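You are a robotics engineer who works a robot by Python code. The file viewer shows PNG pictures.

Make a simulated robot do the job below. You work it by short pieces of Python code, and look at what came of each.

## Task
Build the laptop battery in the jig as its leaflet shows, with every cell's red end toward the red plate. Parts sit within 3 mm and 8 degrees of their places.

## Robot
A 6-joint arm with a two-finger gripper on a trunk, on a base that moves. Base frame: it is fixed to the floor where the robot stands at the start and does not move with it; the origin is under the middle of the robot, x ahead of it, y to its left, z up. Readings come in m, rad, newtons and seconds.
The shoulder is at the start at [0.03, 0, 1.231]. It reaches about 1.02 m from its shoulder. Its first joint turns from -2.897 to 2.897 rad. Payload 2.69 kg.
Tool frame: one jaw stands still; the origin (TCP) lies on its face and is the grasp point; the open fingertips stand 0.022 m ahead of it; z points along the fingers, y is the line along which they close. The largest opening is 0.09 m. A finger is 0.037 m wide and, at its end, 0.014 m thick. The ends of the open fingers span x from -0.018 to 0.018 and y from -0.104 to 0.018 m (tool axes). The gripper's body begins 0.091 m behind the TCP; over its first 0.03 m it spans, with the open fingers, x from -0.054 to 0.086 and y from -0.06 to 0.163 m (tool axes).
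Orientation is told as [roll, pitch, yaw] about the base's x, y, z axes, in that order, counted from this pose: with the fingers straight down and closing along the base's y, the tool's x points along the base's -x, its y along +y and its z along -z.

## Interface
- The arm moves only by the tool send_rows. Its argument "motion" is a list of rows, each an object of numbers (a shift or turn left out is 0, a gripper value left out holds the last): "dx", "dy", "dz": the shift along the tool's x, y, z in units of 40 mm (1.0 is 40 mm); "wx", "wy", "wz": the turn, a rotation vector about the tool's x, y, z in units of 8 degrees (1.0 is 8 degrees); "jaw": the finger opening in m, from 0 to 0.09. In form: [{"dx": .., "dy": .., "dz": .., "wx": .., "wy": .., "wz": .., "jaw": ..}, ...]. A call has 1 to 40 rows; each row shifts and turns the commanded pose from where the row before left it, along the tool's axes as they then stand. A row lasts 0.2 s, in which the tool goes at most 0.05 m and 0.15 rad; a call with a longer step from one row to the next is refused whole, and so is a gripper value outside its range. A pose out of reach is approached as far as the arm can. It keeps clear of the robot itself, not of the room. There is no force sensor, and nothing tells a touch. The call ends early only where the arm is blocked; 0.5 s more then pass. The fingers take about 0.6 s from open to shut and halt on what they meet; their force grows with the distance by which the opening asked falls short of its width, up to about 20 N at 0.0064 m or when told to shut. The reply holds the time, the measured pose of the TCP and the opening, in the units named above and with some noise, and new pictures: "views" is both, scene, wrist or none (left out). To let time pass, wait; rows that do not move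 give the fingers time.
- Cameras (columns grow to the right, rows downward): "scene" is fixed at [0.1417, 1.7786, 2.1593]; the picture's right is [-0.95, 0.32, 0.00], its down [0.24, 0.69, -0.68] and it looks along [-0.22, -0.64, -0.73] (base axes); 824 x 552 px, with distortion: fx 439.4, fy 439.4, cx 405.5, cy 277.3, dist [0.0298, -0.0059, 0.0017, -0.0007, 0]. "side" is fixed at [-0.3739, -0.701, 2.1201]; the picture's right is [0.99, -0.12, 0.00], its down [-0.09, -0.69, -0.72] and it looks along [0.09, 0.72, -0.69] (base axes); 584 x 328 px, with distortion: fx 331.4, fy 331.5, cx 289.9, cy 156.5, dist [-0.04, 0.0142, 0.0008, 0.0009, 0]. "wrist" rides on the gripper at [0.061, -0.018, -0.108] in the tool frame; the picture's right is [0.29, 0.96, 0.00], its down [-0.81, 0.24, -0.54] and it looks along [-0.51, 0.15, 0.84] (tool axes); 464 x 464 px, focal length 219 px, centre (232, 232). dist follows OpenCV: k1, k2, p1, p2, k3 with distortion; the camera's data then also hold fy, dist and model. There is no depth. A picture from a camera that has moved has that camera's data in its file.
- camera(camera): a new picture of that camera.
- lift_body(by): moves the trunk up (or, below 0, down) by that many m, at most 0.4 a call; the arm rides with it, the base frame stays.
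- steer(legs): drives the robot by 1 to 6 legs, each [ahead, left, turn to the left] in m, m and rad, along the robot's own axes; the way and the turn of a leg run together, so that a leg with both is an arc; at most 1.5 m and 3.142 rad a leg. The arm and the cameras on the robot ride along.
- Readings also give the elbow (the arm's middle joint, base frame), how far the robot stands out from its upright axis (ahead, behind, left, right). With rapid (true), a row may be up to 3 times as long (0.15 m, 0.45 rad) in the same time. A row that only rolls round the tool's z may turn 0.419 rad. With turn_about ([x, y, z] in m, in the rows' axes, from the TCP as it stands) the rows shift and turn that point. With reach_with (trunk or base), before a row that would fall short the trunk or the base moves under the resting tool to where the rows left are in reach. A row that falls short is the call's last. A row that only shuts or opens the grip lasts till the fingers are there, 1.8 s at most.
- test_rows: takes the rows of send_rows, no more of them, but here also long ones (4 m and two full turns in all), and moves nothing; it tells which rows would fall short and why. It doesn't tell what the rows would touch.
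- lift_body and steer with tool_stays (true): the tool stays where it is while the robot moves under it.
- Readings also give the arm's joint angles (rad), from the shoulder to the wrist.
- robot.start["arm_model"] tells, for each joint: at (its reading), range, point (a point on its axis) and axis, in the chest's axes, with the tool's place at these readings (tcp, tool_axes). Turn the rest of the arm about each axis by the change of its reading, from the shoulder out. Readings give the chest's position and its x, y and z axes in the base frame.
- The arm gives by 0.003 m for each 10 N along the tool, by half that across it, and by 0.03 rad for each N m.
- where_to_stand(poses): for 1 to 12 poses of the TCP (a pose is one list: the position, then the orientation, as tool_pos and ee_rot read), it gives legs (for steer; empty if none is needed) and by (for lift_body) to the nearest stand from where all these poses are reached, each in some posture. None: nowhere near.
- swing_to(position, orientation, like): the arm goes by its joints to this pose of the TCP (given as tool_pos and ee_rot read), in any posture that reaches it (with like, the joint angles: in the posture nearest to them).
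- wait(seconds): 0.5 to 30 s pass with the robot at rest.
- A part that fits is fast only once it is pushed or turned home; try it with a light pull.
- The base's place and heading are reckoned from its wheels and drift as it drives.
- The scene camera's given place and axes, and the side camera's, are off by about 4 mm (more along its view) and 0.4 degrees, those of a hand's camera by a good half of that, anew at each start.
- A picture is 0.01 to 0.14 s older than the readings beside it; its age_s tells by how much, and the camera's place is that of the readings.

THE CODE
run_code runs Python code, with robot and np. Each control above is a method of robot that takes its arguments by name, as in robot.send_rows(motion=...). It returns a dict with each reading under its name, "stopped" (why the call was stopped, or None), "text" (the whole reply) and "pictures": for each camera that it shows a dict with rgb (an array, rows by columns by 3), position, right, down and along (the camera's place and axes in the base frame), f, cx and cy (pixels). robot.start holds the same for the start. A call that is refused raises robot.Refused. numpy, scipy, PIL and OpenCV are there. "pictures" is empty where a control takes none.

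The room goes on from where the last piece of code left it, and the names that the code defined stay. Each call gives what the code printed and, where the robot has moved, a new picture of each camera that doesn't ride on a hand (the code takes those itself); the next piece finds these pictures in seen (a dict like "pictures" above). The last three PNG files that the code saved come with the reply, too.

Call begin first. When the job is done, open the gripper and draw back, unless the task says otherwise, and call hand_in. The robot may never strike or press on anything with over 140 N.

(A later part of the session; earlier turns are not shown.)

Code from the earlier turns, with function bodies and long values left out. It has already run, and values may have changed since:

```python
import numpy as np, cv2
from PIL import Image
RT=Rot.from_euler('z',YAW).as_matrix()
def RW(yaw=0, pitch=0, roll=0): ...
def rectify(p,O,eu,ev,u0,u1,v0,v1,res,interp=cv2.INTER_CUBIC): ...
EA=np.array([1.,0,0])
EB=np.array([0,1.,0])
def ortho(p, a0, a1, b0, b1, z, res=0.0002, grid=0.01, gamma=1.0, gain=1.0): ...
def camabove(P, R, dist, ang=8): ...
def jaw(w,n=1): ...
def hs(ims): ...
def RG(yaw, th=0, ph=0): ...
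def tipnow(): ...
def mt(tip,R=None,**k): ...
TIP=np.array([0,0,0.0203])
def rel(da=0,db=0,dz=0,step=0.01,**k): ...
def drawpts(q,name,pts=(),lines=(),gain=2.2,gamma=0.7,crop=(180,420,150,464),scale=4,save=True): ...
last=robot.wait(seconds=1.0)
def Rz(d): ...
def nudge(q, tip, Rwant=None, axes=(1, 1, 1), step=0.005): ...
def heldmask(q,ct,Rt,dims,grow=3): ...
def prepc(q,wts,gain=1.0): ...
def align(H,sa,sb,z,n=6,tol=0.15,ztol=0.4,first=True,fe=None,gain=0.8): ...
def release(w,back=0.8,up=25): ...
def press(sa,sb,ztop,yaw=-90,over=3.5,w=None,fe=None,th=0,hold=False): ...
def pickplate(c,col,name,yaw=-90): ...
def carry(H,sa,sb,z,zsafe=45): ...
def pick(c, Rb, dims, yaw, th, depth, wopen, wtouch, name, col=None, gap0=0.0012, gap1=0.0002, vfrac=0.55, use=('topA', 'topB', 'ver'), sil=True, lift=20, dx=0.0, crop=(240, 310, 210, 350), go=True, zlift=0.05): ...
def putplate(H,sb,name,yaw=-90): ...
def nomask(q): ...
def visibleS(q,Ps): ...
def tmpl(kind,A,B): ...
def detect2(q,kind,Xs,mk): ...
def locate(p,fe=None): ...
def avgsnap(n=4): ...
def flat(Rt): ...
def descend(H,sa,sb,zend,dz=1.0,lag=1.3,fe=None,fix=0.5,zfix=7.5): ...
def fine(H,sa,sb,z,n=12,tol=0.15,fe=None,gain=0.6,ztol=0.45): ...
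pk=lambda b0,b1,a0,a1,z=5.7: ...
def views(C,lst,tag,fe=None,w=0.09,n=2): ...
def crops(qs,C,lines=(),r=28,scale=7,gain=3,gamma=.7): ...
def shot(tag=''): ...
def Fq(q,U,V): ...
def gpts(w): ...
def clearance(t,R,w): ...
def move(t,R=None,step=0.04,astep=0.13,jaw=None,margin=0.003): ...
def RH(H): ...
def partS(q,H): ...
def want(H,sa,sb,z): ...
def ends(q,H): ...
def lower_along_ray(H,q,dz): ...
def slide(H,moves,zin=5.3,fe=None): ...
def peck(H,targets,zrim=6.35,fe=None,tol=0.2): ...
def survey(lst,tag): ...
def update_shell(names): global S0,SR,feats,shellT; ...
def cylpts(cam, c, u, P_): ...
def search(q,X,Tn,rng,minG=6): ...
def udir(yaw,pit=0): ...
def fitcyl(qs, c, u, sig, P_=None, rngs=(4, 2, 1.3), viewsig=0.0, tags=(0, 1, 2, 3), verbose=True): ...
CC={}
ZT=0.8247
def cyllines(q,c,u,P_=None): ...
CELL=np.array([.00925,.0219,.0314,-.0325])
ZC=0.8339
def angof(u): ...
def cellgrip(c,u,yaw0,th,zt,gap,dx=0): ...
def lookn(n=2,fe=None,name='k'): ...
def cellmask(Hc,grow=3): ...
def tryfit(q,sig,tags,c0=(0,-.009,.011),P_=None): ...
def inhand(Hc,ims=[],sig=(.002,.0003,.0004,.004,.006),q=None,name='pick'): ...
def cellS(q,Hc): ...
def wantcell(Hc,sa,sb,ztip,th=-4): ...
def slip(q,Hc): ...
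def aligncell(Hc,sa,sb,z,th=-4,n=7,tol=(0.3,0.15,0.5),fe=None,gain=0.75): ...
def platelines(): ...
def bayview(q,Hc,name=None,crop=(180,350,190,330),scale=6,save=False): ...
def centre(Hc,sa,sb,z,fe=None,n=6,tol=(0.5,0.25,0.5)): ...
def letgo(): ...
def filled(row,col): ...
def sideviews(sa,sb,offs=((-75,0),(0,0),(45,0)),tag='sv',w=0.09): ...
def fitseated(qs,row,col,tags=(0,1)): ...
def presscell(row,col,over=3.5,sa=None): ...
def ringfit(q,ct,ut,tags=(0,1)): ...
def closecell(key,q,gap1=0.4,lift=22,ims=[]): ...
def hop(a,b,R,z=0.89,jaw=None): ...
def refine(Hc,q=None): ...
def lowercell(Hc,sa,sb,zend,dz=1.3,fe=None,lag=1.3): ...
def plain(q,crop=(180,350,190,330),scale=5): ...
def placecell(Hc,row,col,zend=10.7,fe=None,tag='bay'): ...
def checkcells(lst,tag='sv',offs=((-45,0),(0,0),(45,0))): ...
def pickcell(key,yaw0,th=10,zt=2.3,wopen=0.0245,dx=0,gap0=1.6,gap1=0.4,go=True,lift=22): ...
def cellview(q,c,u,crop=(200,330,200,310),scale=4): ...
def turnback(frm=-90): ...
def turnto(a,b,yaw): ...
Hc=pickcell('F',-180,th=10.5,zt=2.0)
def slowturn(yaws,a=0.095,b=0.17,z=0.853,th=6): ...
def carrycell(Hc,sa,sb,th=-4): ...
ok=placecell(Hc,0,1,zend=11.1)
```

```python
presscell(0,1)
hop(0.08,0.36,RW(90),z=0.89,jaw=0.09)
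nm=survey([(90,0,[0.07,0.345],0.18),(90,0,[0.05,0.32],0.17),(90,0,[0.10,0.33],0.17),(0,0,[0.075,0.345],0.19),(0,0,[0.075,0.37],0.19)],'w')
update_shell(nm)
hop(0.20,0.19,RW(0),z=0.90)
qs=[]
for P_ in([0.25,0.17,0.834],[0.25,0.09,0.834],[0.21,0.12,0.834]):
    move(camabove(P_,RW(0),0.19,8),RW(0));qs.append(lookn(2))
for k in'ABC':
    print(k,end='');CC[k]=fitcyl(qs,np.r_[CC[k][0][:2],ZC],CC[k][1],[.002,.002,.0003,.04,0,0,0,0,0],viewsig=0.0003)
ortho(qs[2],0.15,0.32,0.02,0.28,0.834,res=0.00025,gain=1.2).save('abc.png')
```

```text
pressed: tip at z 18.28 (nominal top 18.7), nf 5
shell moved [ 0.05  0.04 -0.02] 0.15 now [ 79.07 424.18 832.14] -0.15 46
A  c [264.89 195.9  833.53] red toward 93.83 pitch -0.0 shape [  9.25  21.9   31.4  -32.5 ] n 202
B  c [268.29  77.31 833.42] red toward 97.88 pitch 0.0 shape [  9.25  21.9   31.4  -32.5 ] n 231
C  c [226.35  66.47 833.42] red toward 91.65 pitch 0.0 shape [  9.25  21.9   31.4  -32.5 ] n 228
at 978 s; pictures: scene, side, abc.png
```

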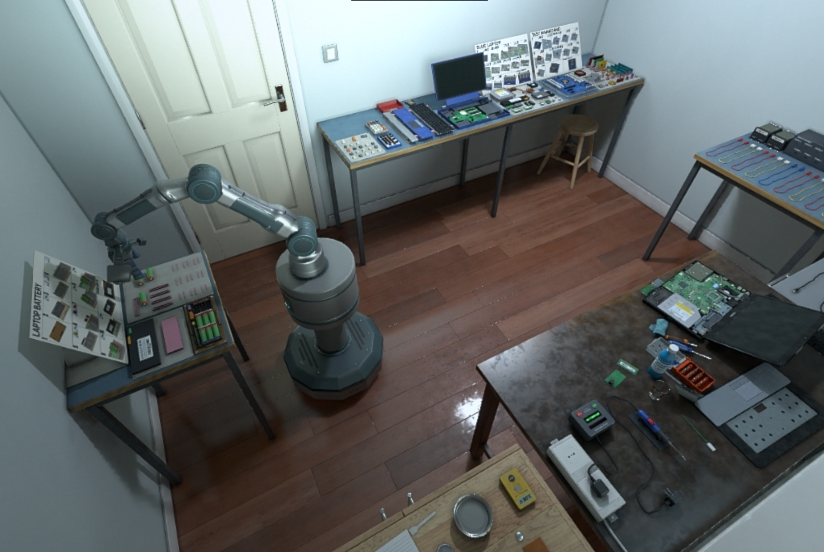

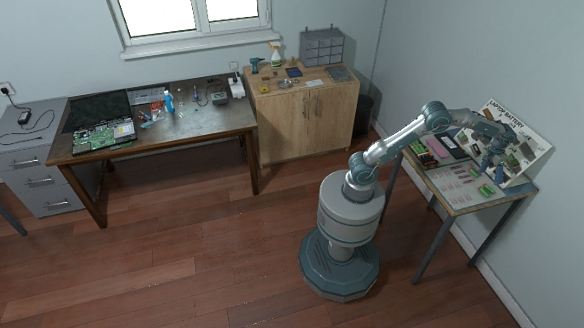

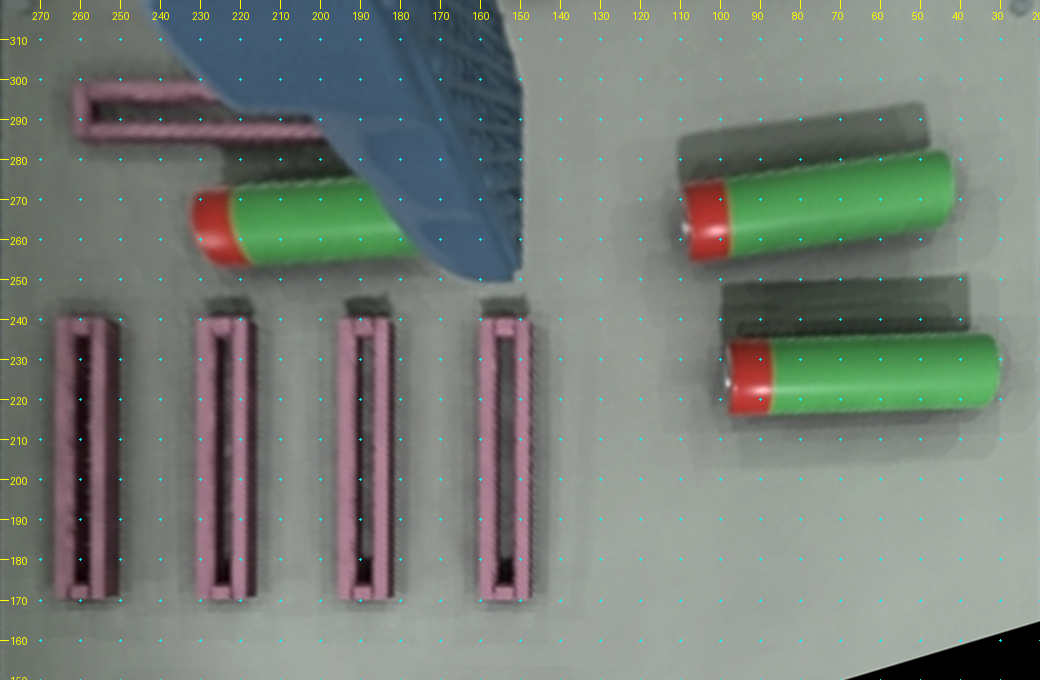

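```python
def endgrip(c,u,th=4,zt=1.3,gap=2.0):
    yaw=angof(u)-90;tip=c+u*(0.0325+gap/1000+0.0008);tip[2]=ZT+zt/1000;return tip,RG(yaw,th)
def endview(q,c,u): return drawpts(q,'',lines=cyllines(q,c,u),gain=1.5,gamma=.8,crop=(200,360,200,400),scale=3,save=False)
def endpick(key,w=0.0715):
    c,u,_=CC[key];c=np.r_[c[:2],ZC];u=u*[1,1,0];ims=[];tip,R=endgrip(c,u)
    mt(tip+[0,0,0.045],R,step=0.03,jaw=w);mt(tip+[0,0,0.021],R,step=0.015)
    for dz in(0.010,0.0):
        q=lookn();c,u,_=fitcyl([q],c,u,[.002,.002,0,.04,0,0,0,0,0]);ims.append(endview(q,c,u))
        tip,R=endgrip(c,u);nudge(q,tip+[0,0,dz],R,step=0.005)
    q=lookn();c,u,_=fitcyl([q],c,u,[.001,.001,0,.02,0,0,0,0,0],rngs=(2,1.3));ims.append(endview(q,c,u));CC[key]=(c,u,CELL)
    print('cell in tool',(q['tR'].T@(c-q['tp'])*1000).round(2),'tip above tray',round((q['tip'][2]-ZT)*1000,2),'nf',q['nf'])
    Image.fromarray(hs(ims)).save('endpick.png');return q
q=endpick('B')
```

```text
c [268.13  76.41 833.9 ] red toward 97.71 pitch -0.0 shape [  9.25  21.9   31.4  -32.5 ] n 77
  c [268.52  78.11 833.9 ] red toward 97.66 pitch -0.0 shape [  9.25  21.9   31.4  -32.5 ] n 70
  c [268.85  76.97 833.9 ] red toward 97.78 pitch -0.0 shape [  9.25  21.9   31.4  -32.5 ] n 64
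cell in tool [ -0.82 -35.24   9.78] tip above tray 1.05 nf 1
at 981 s; pictures: scene, side, endpick.png
```

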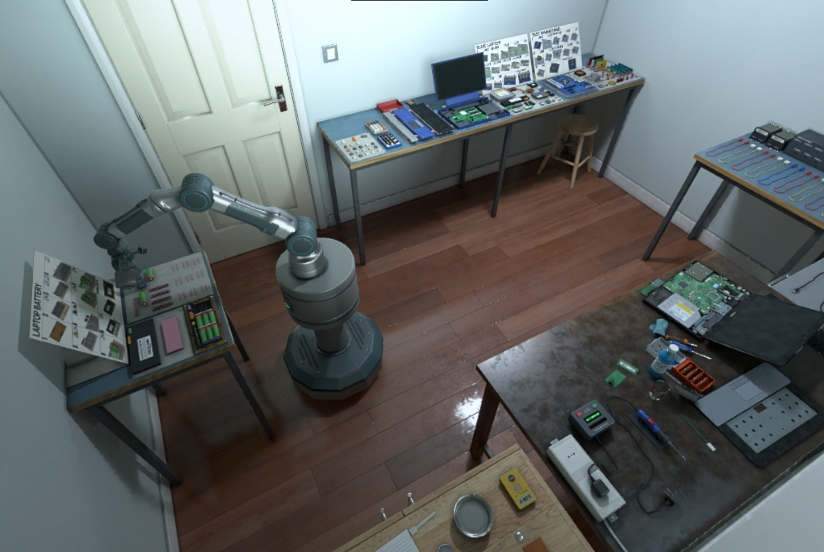

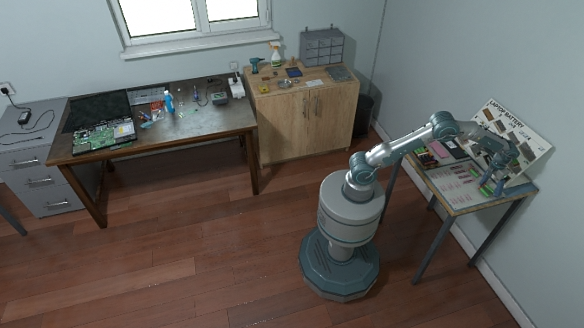

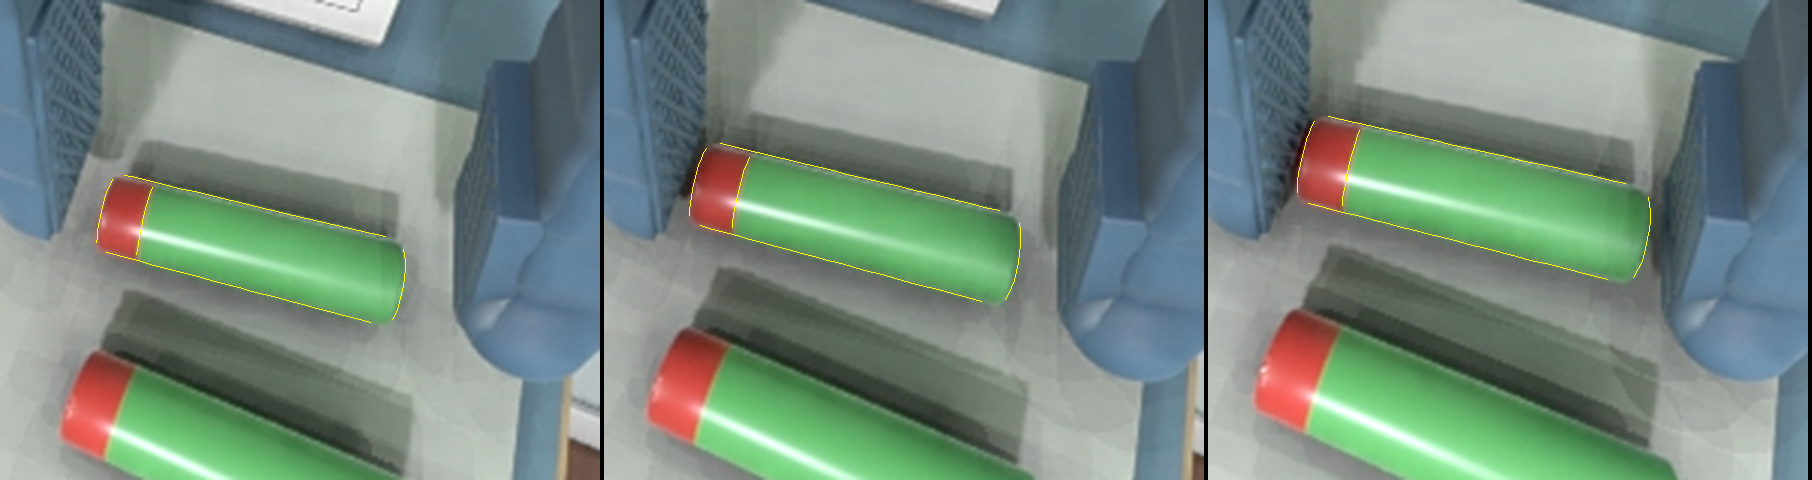

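```python
def endclose(key,q):
    c,u,_=CC[key];ct=q['tR'].T@(c-q['tp']);g=(-ct[1]-0.0325)*1000;yh=q['tR'][:,1]*[1,1,0]
    if g>0.9: rel(*(-yh*(g-0.6)))
    print('widths',jaw(0.064,2),jaw(0.056,2))
    q=lookn(2);c,u,_=fitcyl([q],q['tp']+q['tR']@[ct[0],-.0322,ct[2]],u,[.001,.002,0,.02,0.0,0,0,0,0]);He=dict(c=q['tR'].T@(c-q['tp']),u=q['tR'].T@u);i1=endview(q,c,u);print((He['c']*1000).round(2),He['u'].round(3))
    rel(dz=4,step=0.002);q=lookn(2,fe={});i2=endview(q,q['tp']+q['tR']@He['c'],q['tR']@He['u']);print('slip',slip(q,He),last['width'])
    rel(dz=21,step=0.006);q=lookn(2,fe={});i3=endview(q,q['tp']+q['tR']@He['c'],q['tR']@He['u']);print('slip',slip(q,He),last['width'])
    Image.fromarray(hs([i1,i2,i3])).save('endclose.png');return He
He=endclose('B',q)
```

```text
widths 0.0648 0.064
  c [268.46  77.89 834.77] red toward 97.79 pitch -0.0 shape [  9.25  21.9   31.4  -32.5 ] n 53
[ -0.32 -32.38   9.77] [0.002 0.998 0.068]
slip [0. 0.] 0.064
slip [-0. -0.] 0.064
at 986 s; pictures: scene, side, endclose.png
```

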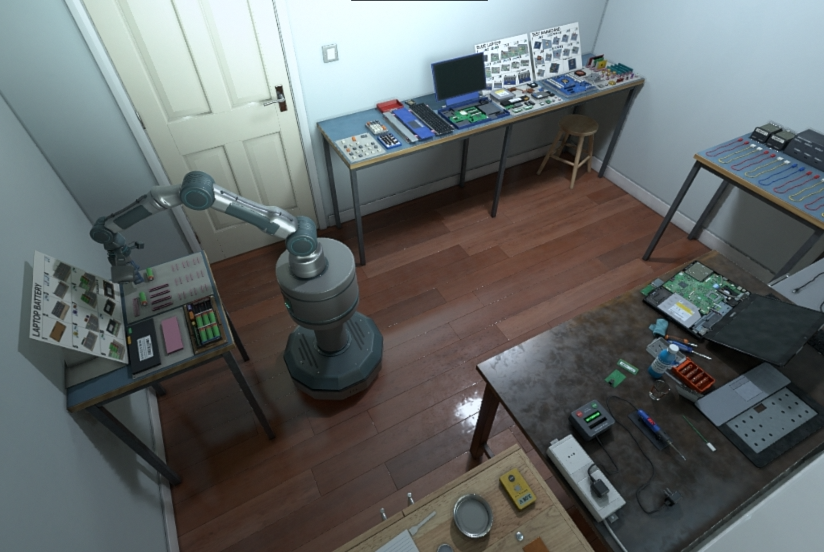

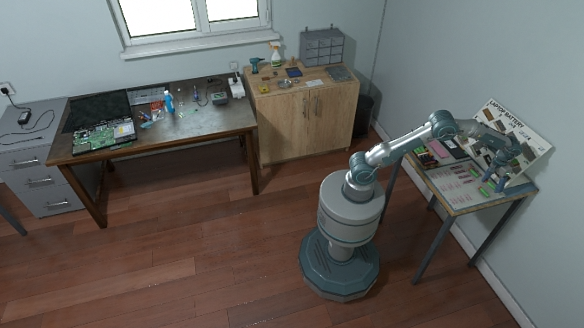

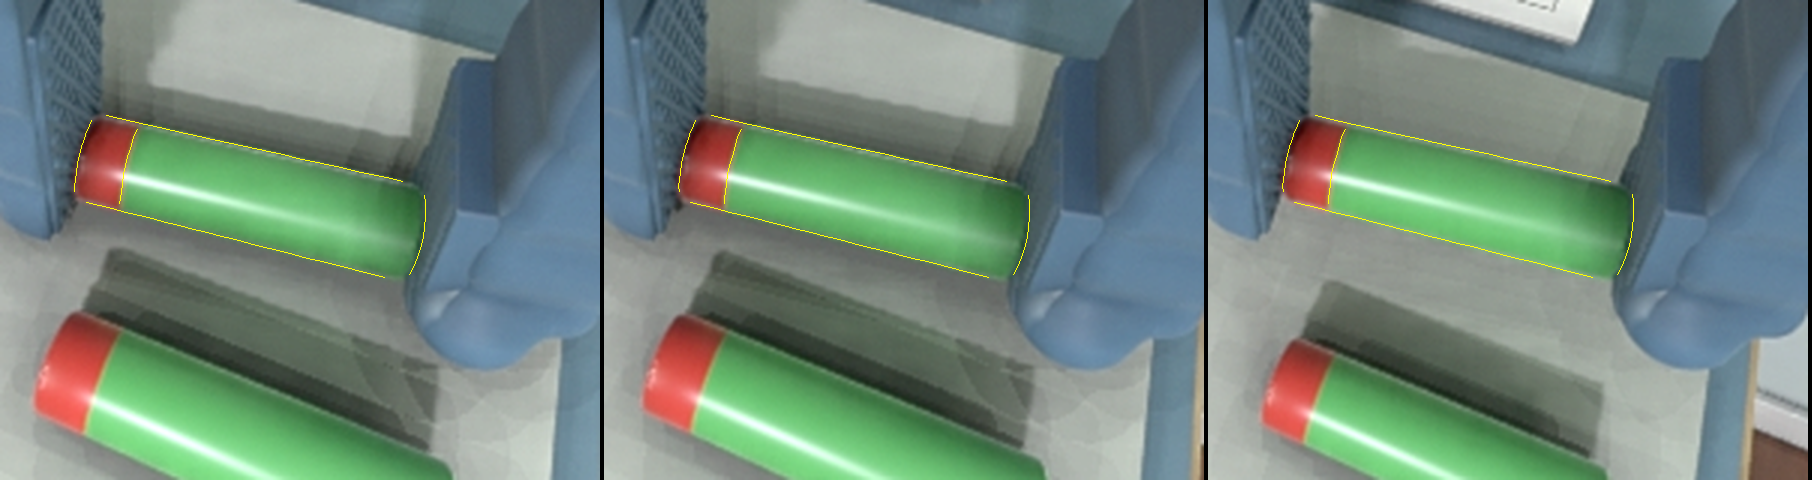

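```python
def endwant(He,a,b,z,th=4):
    R=RG(0,th);tR=RT.T@R;return np.array([a,b,z])+tR@(TIP-He['c']),R
def raillines(a,b):
    return [[[a+s*8e-3+x,b+y,ZT+0.002] for x,y in((-.0015,-.0185),(.0015,-.0185),(.0015,.0185),(-.0015,.0185),(-.0015,-.0185))] for s in(-1,1)]
def endover(He,a,b):
    t=tipnow();mt([t[0],t[1],0.856],step=0.008)
    tip,R=endwant(He,a,b,ZC+0.03);mt(tip,R,step=0.015,astep=0.07);tip,R=endwant(He,a,b,ZC+0.012);mt(tip,R,step=0.008)
    q=lookn(3);print(((q['tp']+q['tR']@He['c'])*1000).round(2),q['nf'],last['width'])
    drawpts(q,'rails',lines=raillines(a,b)+raillines(a-0.042,b)+cyllines(q,q['tp']+q['tR']@He['c'],q['tR']@He['u']),gain=1.5,gamma=.8,crop=(220,400,200,380),scale=6);return q
q=endover(He,0.1325,0.1522)
```

```text
[134.36 153.42 847.45] 1 0.064
at 990 s; pictures: scene, side, rails.png
```

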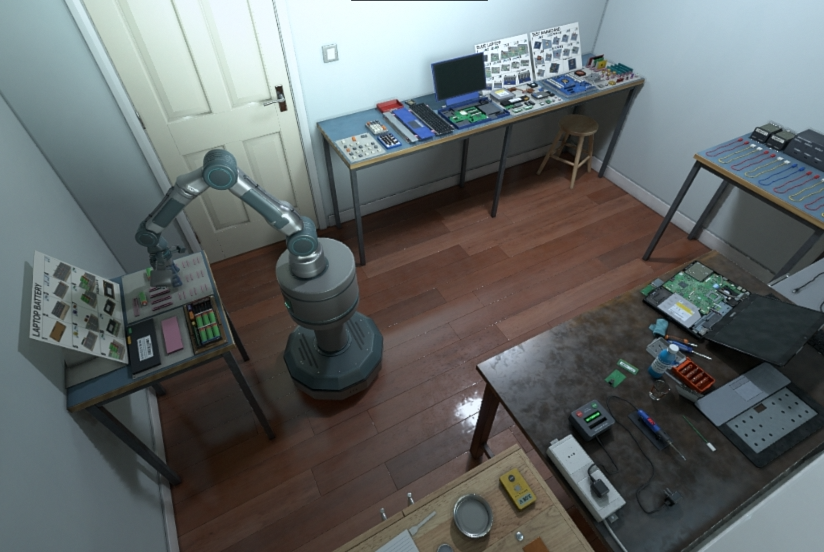

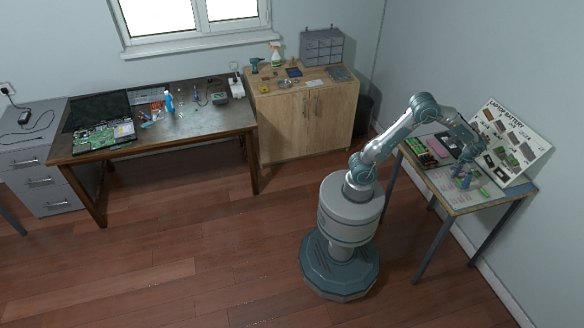

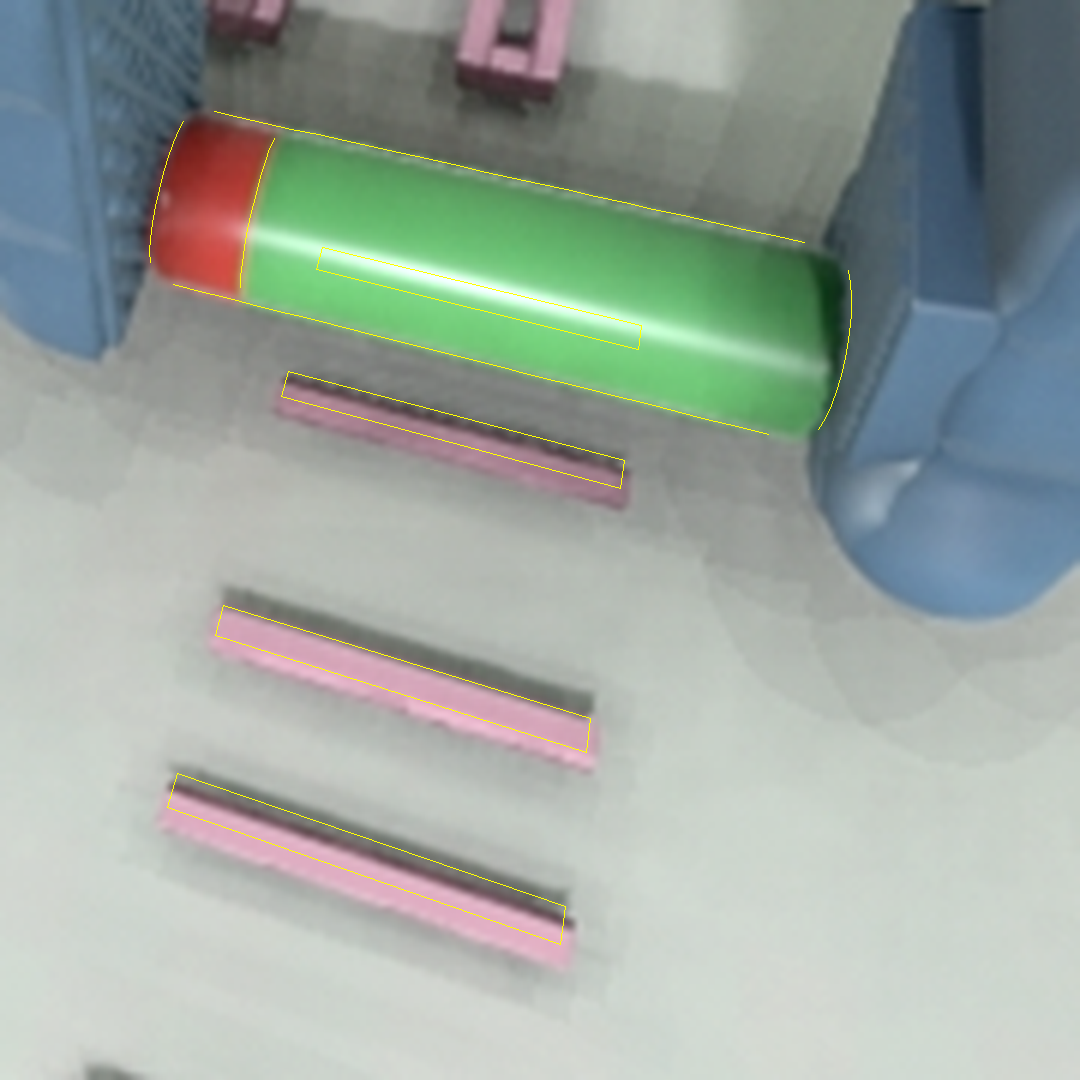

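```python
def railcentre(q,a,b):
    res=0.0001;im=rectify(q,np.array([0,0,ZT+0.0015]),-EB,EA,-(b+0.013),-(b-0.013),a-0.016,a+0.016,res).astype(float)
    p=(im[...,0]-im[...,1]).mean(1)[::-1];p-=np.median(p);aa=a-0.016+res*(np.arange(len(p))+.5);o=[]
    for m in(aa<a,aa>=a):
        w=np.clip(p*m-0.4*(p*m).max(),0,None);o.append((w*aa).sum()/w.sum())
    return np.array(o)
def endset(He,key,a,b):
    for dz in(0.006,0.0006):
        q=lookn(2,fe={});r_=railcentre(q,a-0.042,b);ac=r_.mean()+0.042;c=q['tp']+q['tR']@He['c'];print('rails',(r_*1000).round(1),'cell',(c*1000).round(1))
        tip,R=endwant(He,ac,b,ZC+dz);nudge(q,tip,R,step=0.003)
    q=lookn(2,fe={});r_=railcentre(q,a-0.042,b);c=q['tp']+q['tR']@He['c'];print('rails',(r_*1000).round(1),'want a',round(r_.mean()*1000+42,1),'cell',(c*1000).round(1))
    rel(np.clip((r_.mean()+0.042-c[0])*700,-1,1),0,-0.7)
    i1=endview(lookn(2,fe={}),c,q['tR']@He['u']);jaw(0.0715,3);rel(0,1.5,0);rel(dz=5,step=0.003);rel(dz=20,step=0.01)
    q=lookn(2,fe={});CC[key]=fitcyl([q],[c[0],c[1],ZC],[0,1.,0],[.002,.002,0,.04,0,0,0,0,0])
    Image.fromarray(hs([i1,endview(q,*CC[key][:2])])).save('endset.png')
endset(He,'B',0.1315,0.1522)
```

```text
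rails [80.3 97. ] cell [133.8 153.3 847.1]
rails [80.3 97. ] cell [130.  151.9 840.8]
rails [81.2 97.9] want a 131.5 cell [131.5 153.  834.4]
  c [132.16 153.38 833.9 ] red toward 90.27 pitch -0.0 shape [  9.25  21.9   31.4  -32.5 ] n 77
at 996 s; pictures: scene, side, endset.png
```

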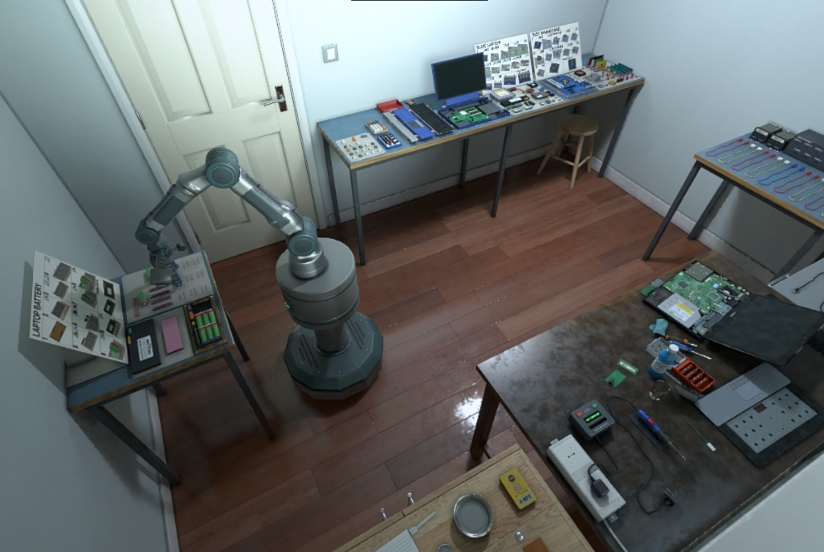

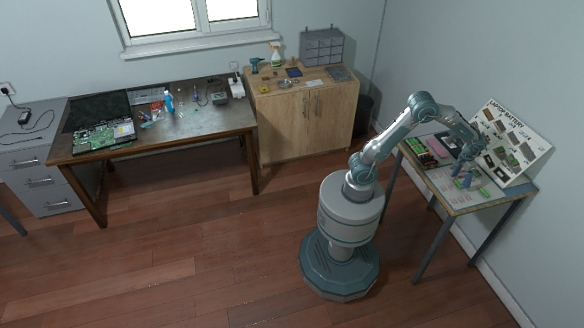

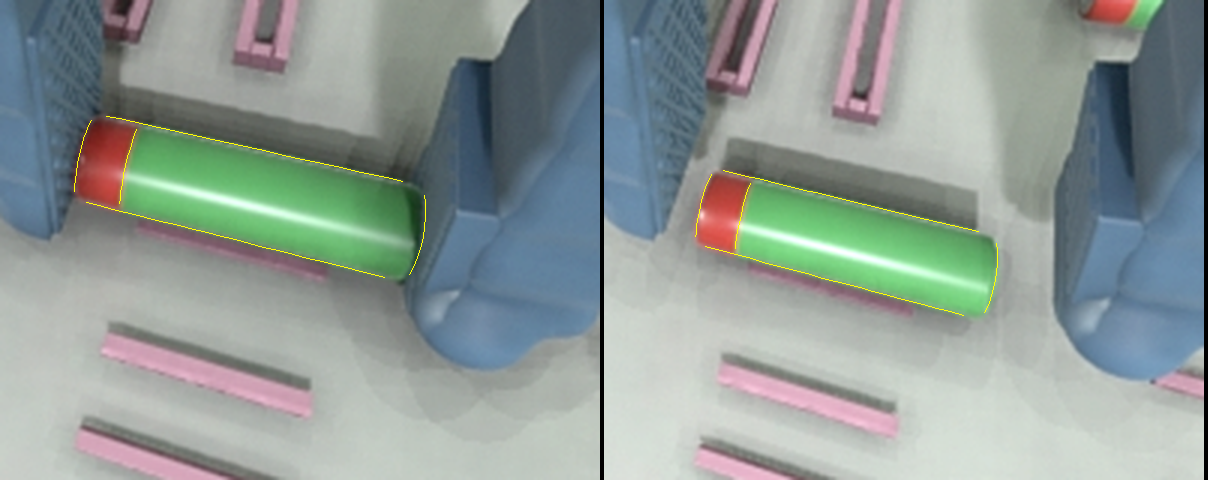

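```python
hop(0.26,0.228,RG(3,4),z=0.872)
q=endpick('A')
```

```text
c [264.73 195.55 833.9 ] red toward 93.52 pitch -0.0 shape [  9.25  21.9   31.4  -32.5 ] n 77
  c [265.2 195.1 833.9] red toward 93.65 pitch -0.0 shape [  9.25  21.9   31.4  -32.5 ] n 76
  c [265.29 195.46 833.9 ] red toward 93.68 pitch -0.0 shape [  9.25  21.9   31.4  -32.5 ] n 58
cell in tool [  0.04 -35.07   9.13] tip above tray 0.68 nf 1
at 1002 s; pictures: scene, side, endpick.png
```

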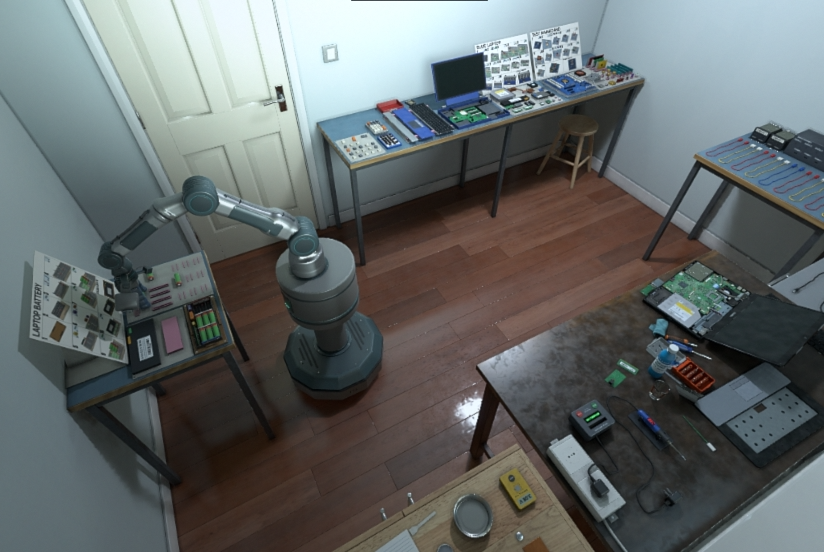

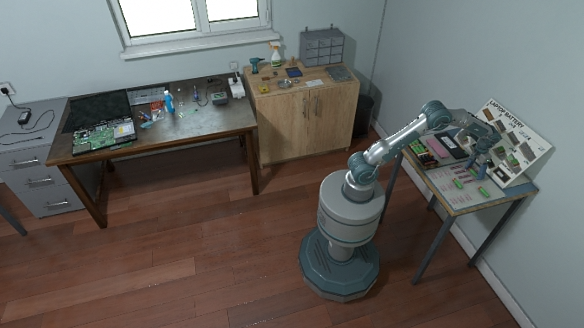

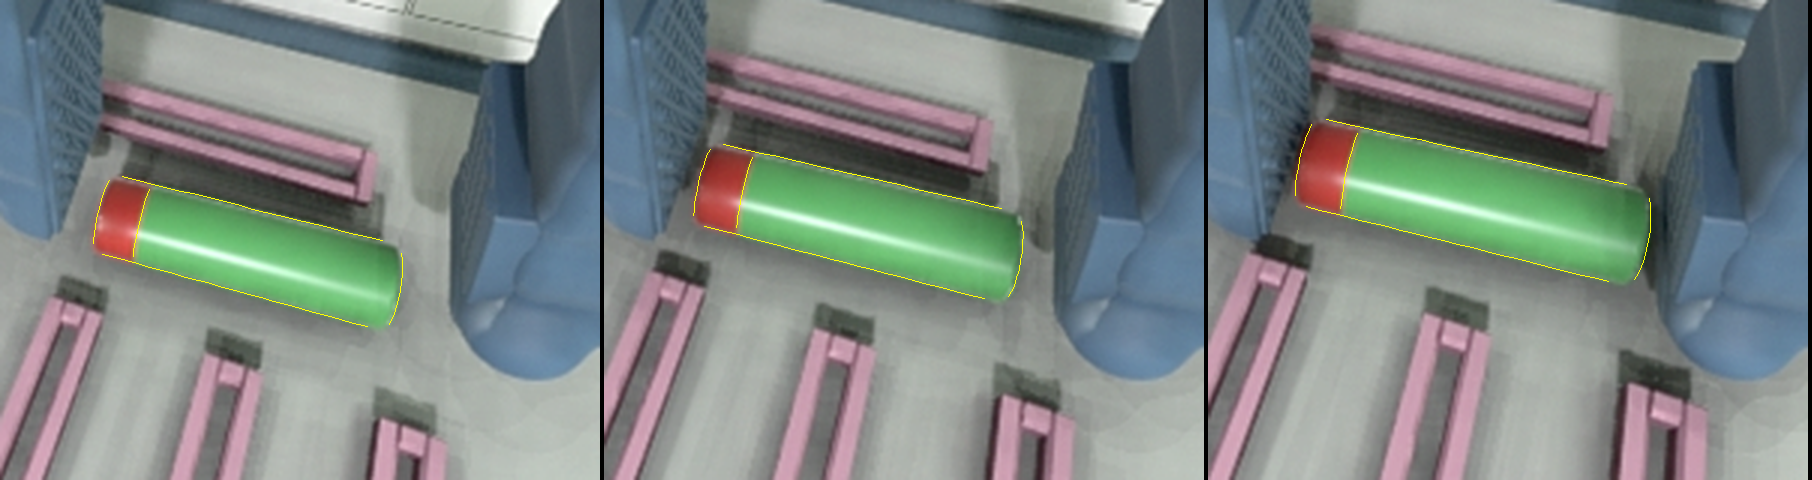

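```python
rel(dz=0.5)
He=endclose('A',lookn(2))
q=endover(He,0.0900,0.2403)
endset(He,'A',0.0900,0.2403)
```

```text
widths 0.0645 0.0638
  c [265.14 196.81 834.3 ] red toward 93.59 pitch -0.0 shape [  9.25  21.9   31.4  -32.5 ] n 53
[  0.61 -32.44   9.99] [0.001 0.997 0.073]
slip [-0. -0.] 0.0638
slip [-0. -0.] 0.0638
[ 92.35 241.64 847.84] 4 0.0638
rails [39.7 56.6] cell [ 92.9 240.7 849. ]
rails [39.5 56.2] cell [ 89.2 241.5 838.2]
rails [38.7 55.4] want a 89.1 cell [ 88.9 240.5 835.8]
  c [ 89.88 240.18 833.9 ] red toward 89.86 pitch -0.0 shape [  9.25  21.9   31.4  -32.5 ] n 77
at 1017 s; pictures: scene, side, endclose.png, rails.png, endset.png
```

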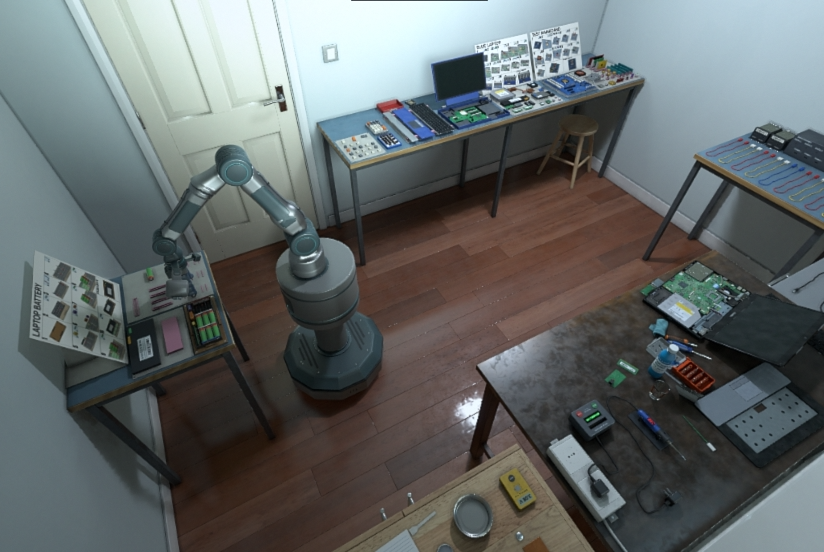

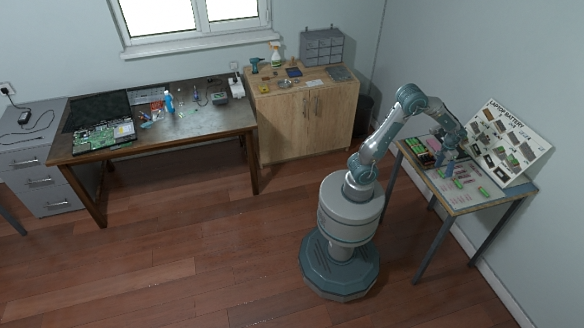

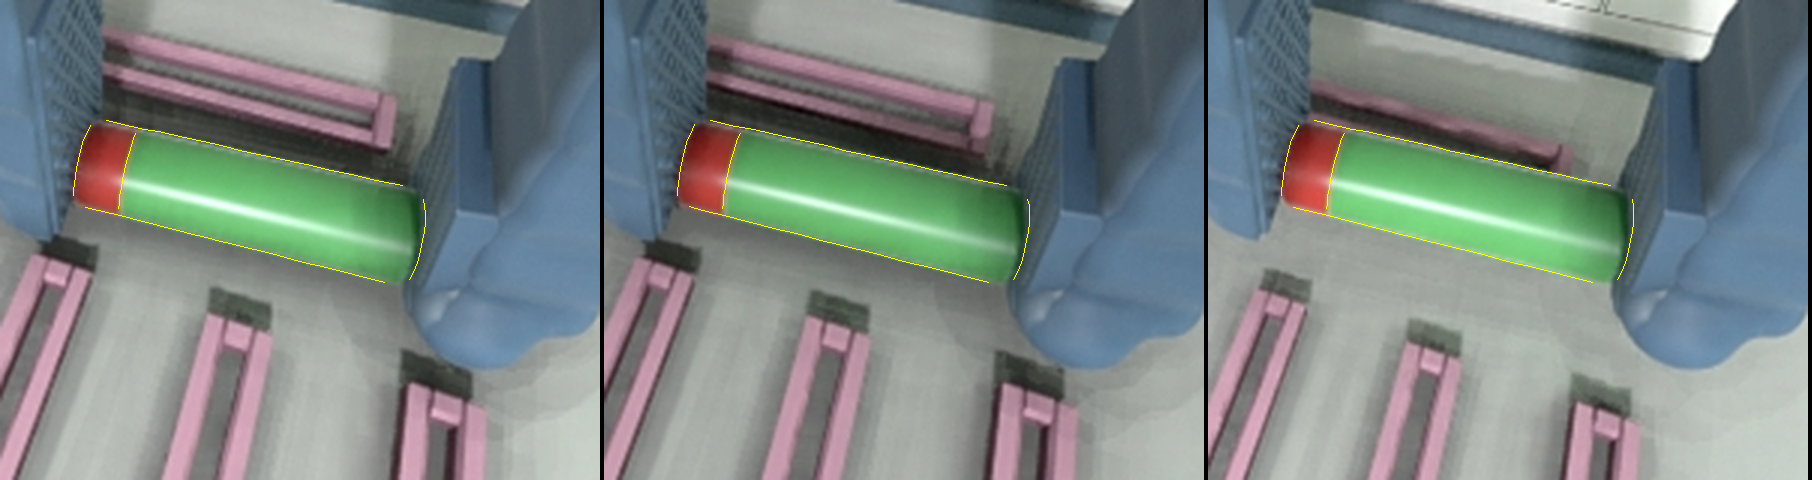

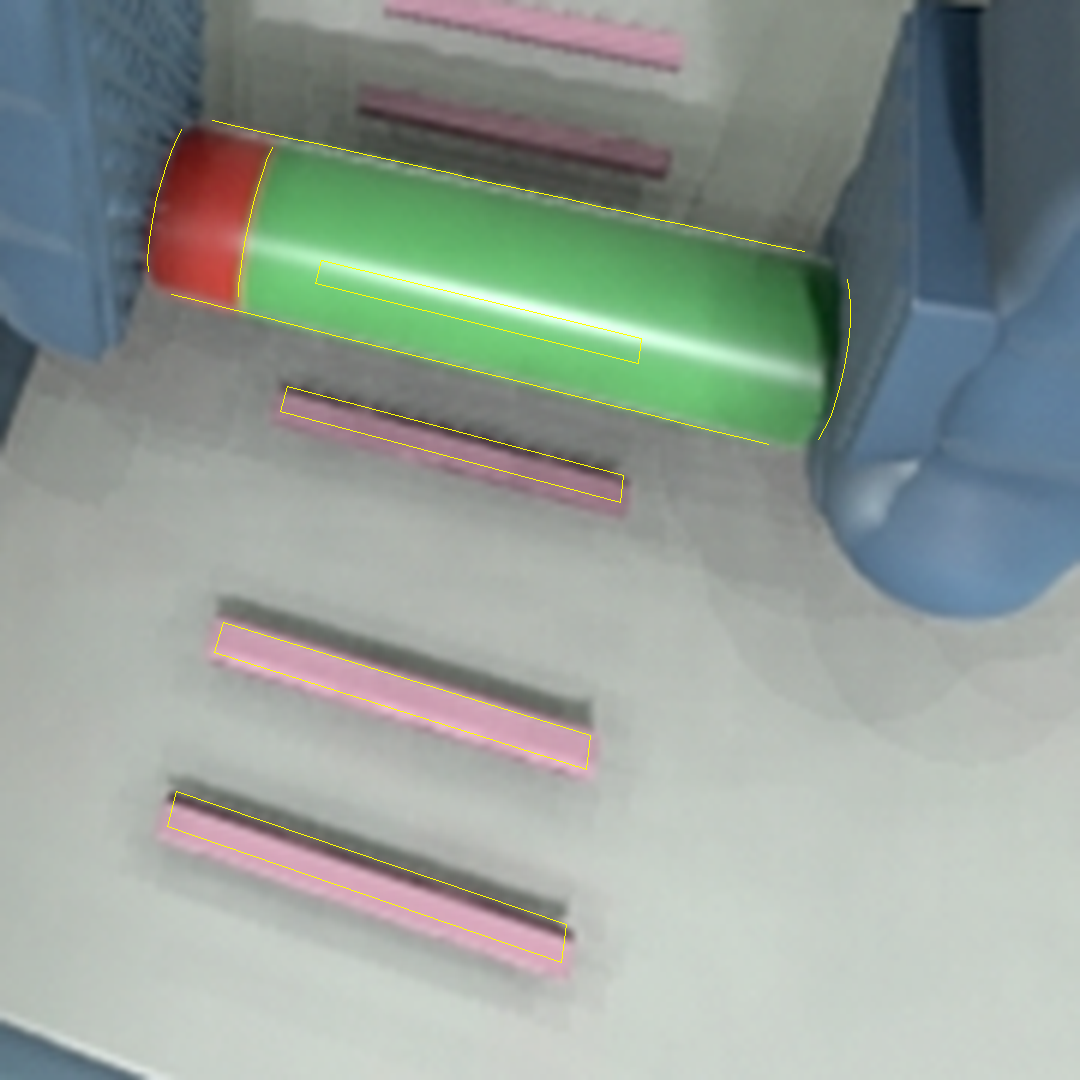

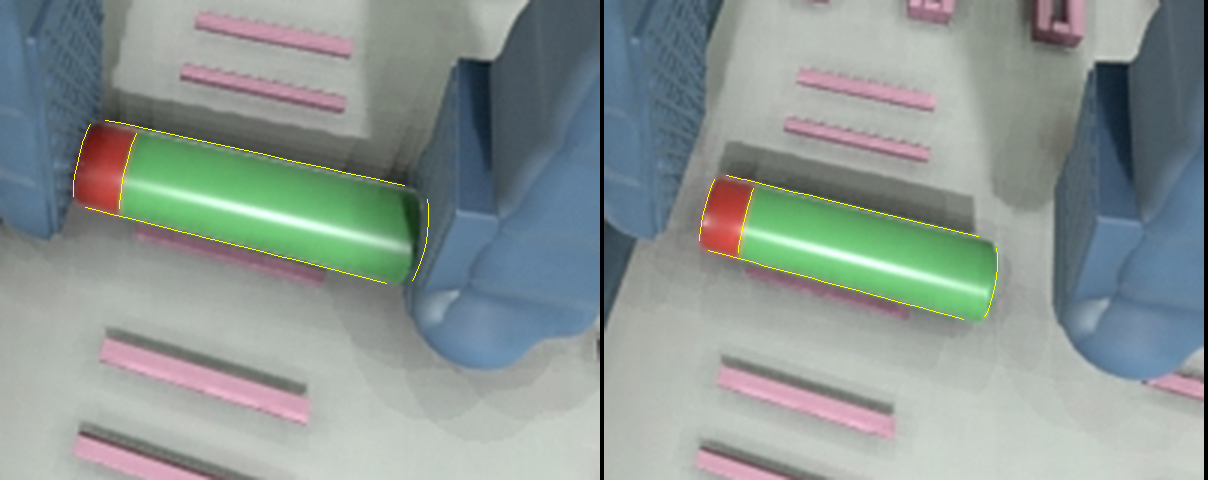

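```python
hop(0.225,0.10,RG(2,4),z=0.872)
q=endpick('C')
ct=q['tR'].T@(CC['C'][0]-q['tp'])*1000
assert abs(ct[0])<2 and -37.5<ct[1]<-33 and 8<ct[2]<11.5
He=endclose('C',q)
assert last['width']>0.062
q=endover(He,0.0900,0.064)
endset(He,'C',0.0900,0.064)
```

```text
c [227.06  66.53 833.9 ] red toward 91.7 pitch -0.0 shape [  9.25  21.9   31.4  -32.5 ] n 77
  c [226.86  66.52 833.9 ] red toward 91.76 pitch -0.0 shape [  9.25  21.9   31.4  -32.5 ] n 77
  c [226.33  66.36 833.9 ] red toward 91.77 pitch -0.0 shape [  9.25  21.9   31.4  -32.5 ] n 61
cell in tool [  0.1  -34.14   9.46] tip above tray 0.84 nf 1
widths 0.0646 0.0639
  c [226.37  66.7  835.01] red toward 91.66 pitch -0.0 shape [  9.25  21.9   31.4  -32.5 ] n 53
[  0.1  -32.37   9.45] [-0.001  0.997  0.073]
slip [-0. -0.] 0.0639
slip [0. 0.] 0.0639
[ 90.45  65.22 847.37] 2 0.0639
rails [38.9 55.6] cell [ 90.9  65.6 847.5]
rails [39.7 56.4] cell [ 90.3  64.5 839.2]
rails [39.1 55.8] want a 89.4 cell [ 89.8  63.  834.5]
  c [ 88.59  63.5  833.9 ] red toward 90.34 pitch 0.0 shape [  9.25  21.9   31.4  -32.5 ] n 77
at 1037 s; pictures: scene, side, endclose.png, rails.png, endset.png
```

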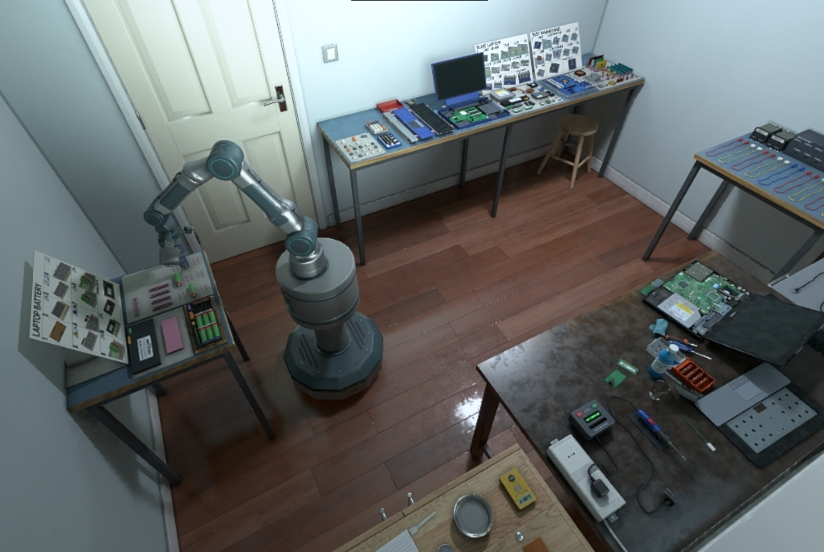

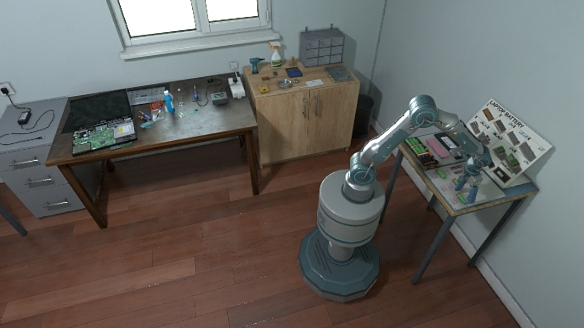

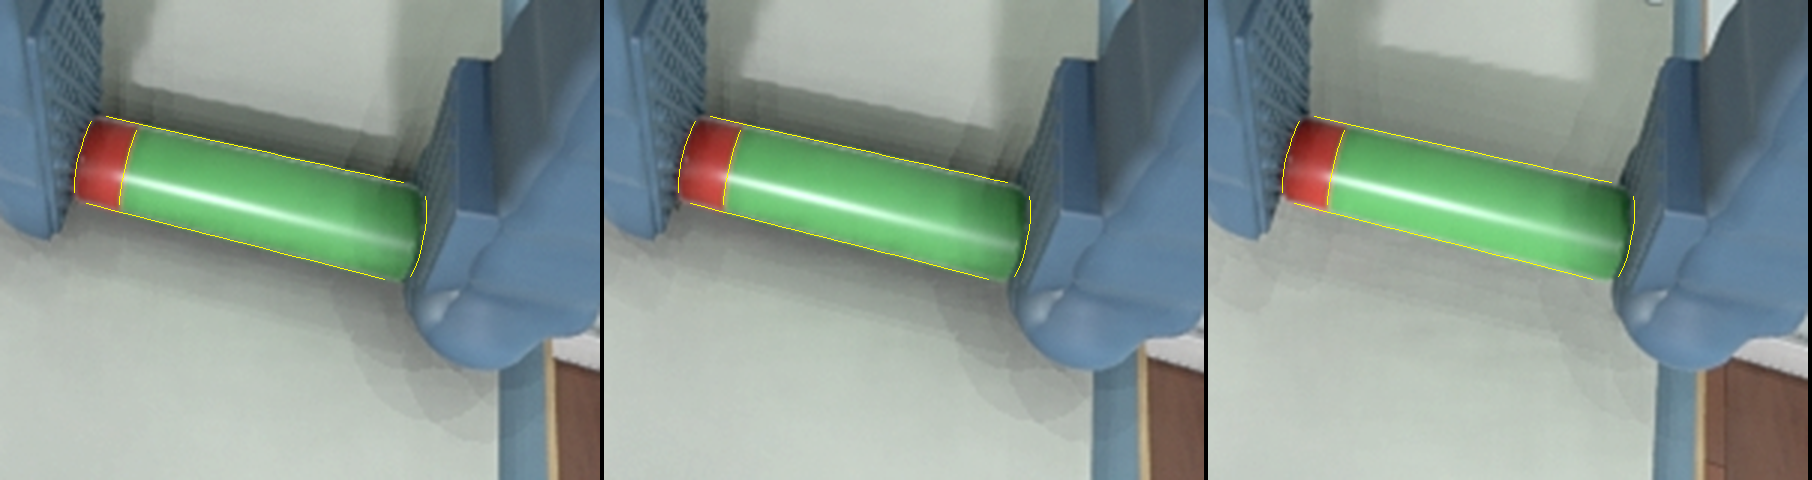

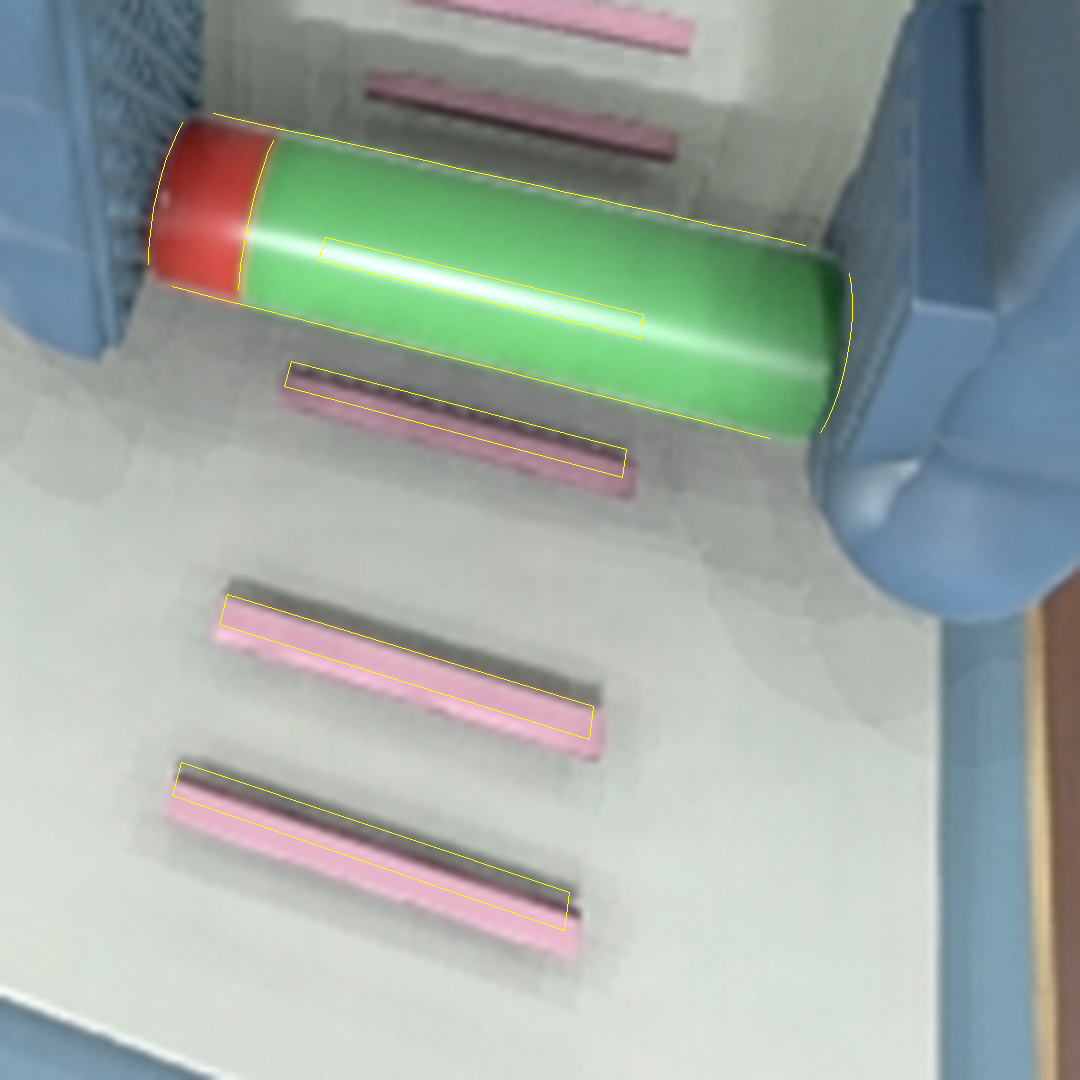

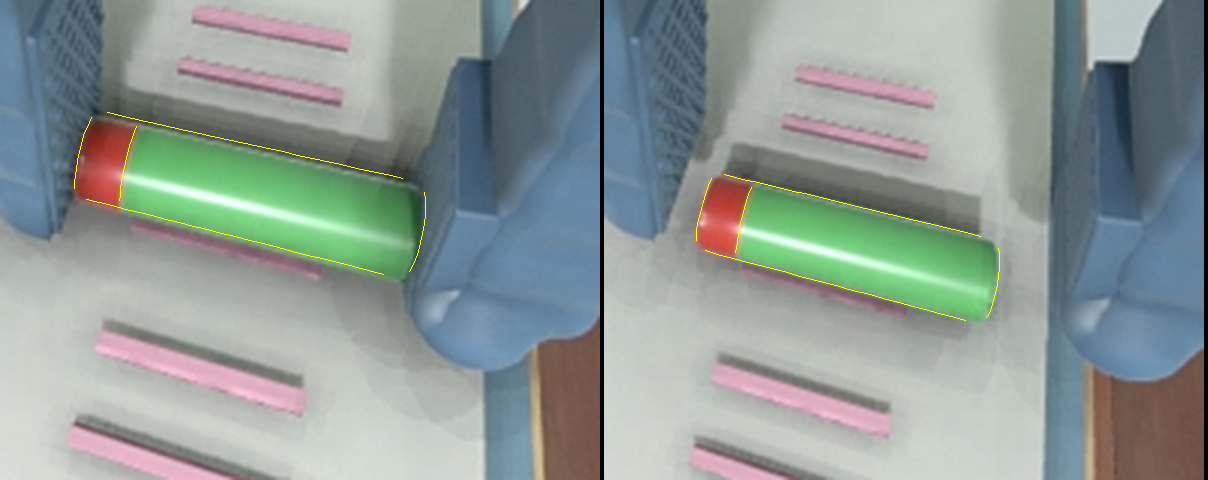

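```python
hop(0.09,0.25,RG(0,0),z=0.88,jaw=0.0245);hop(0.06,0.40,RG(90,0),z=0.885)
presscell(0,1,over=4);presscell(1,1,over=4);presscell(0,1,over=4,sa=-30.3)
```

```text
pressed: tip at z 17.97 (nominal top 18.7), nf 5
pressed: tip at z 17.81 (nominal top 18.7), nf 6
pressed: tip at z 17.97 (nominal top 18.7), nf 6
at 1058 s; pictures: scene, side
```

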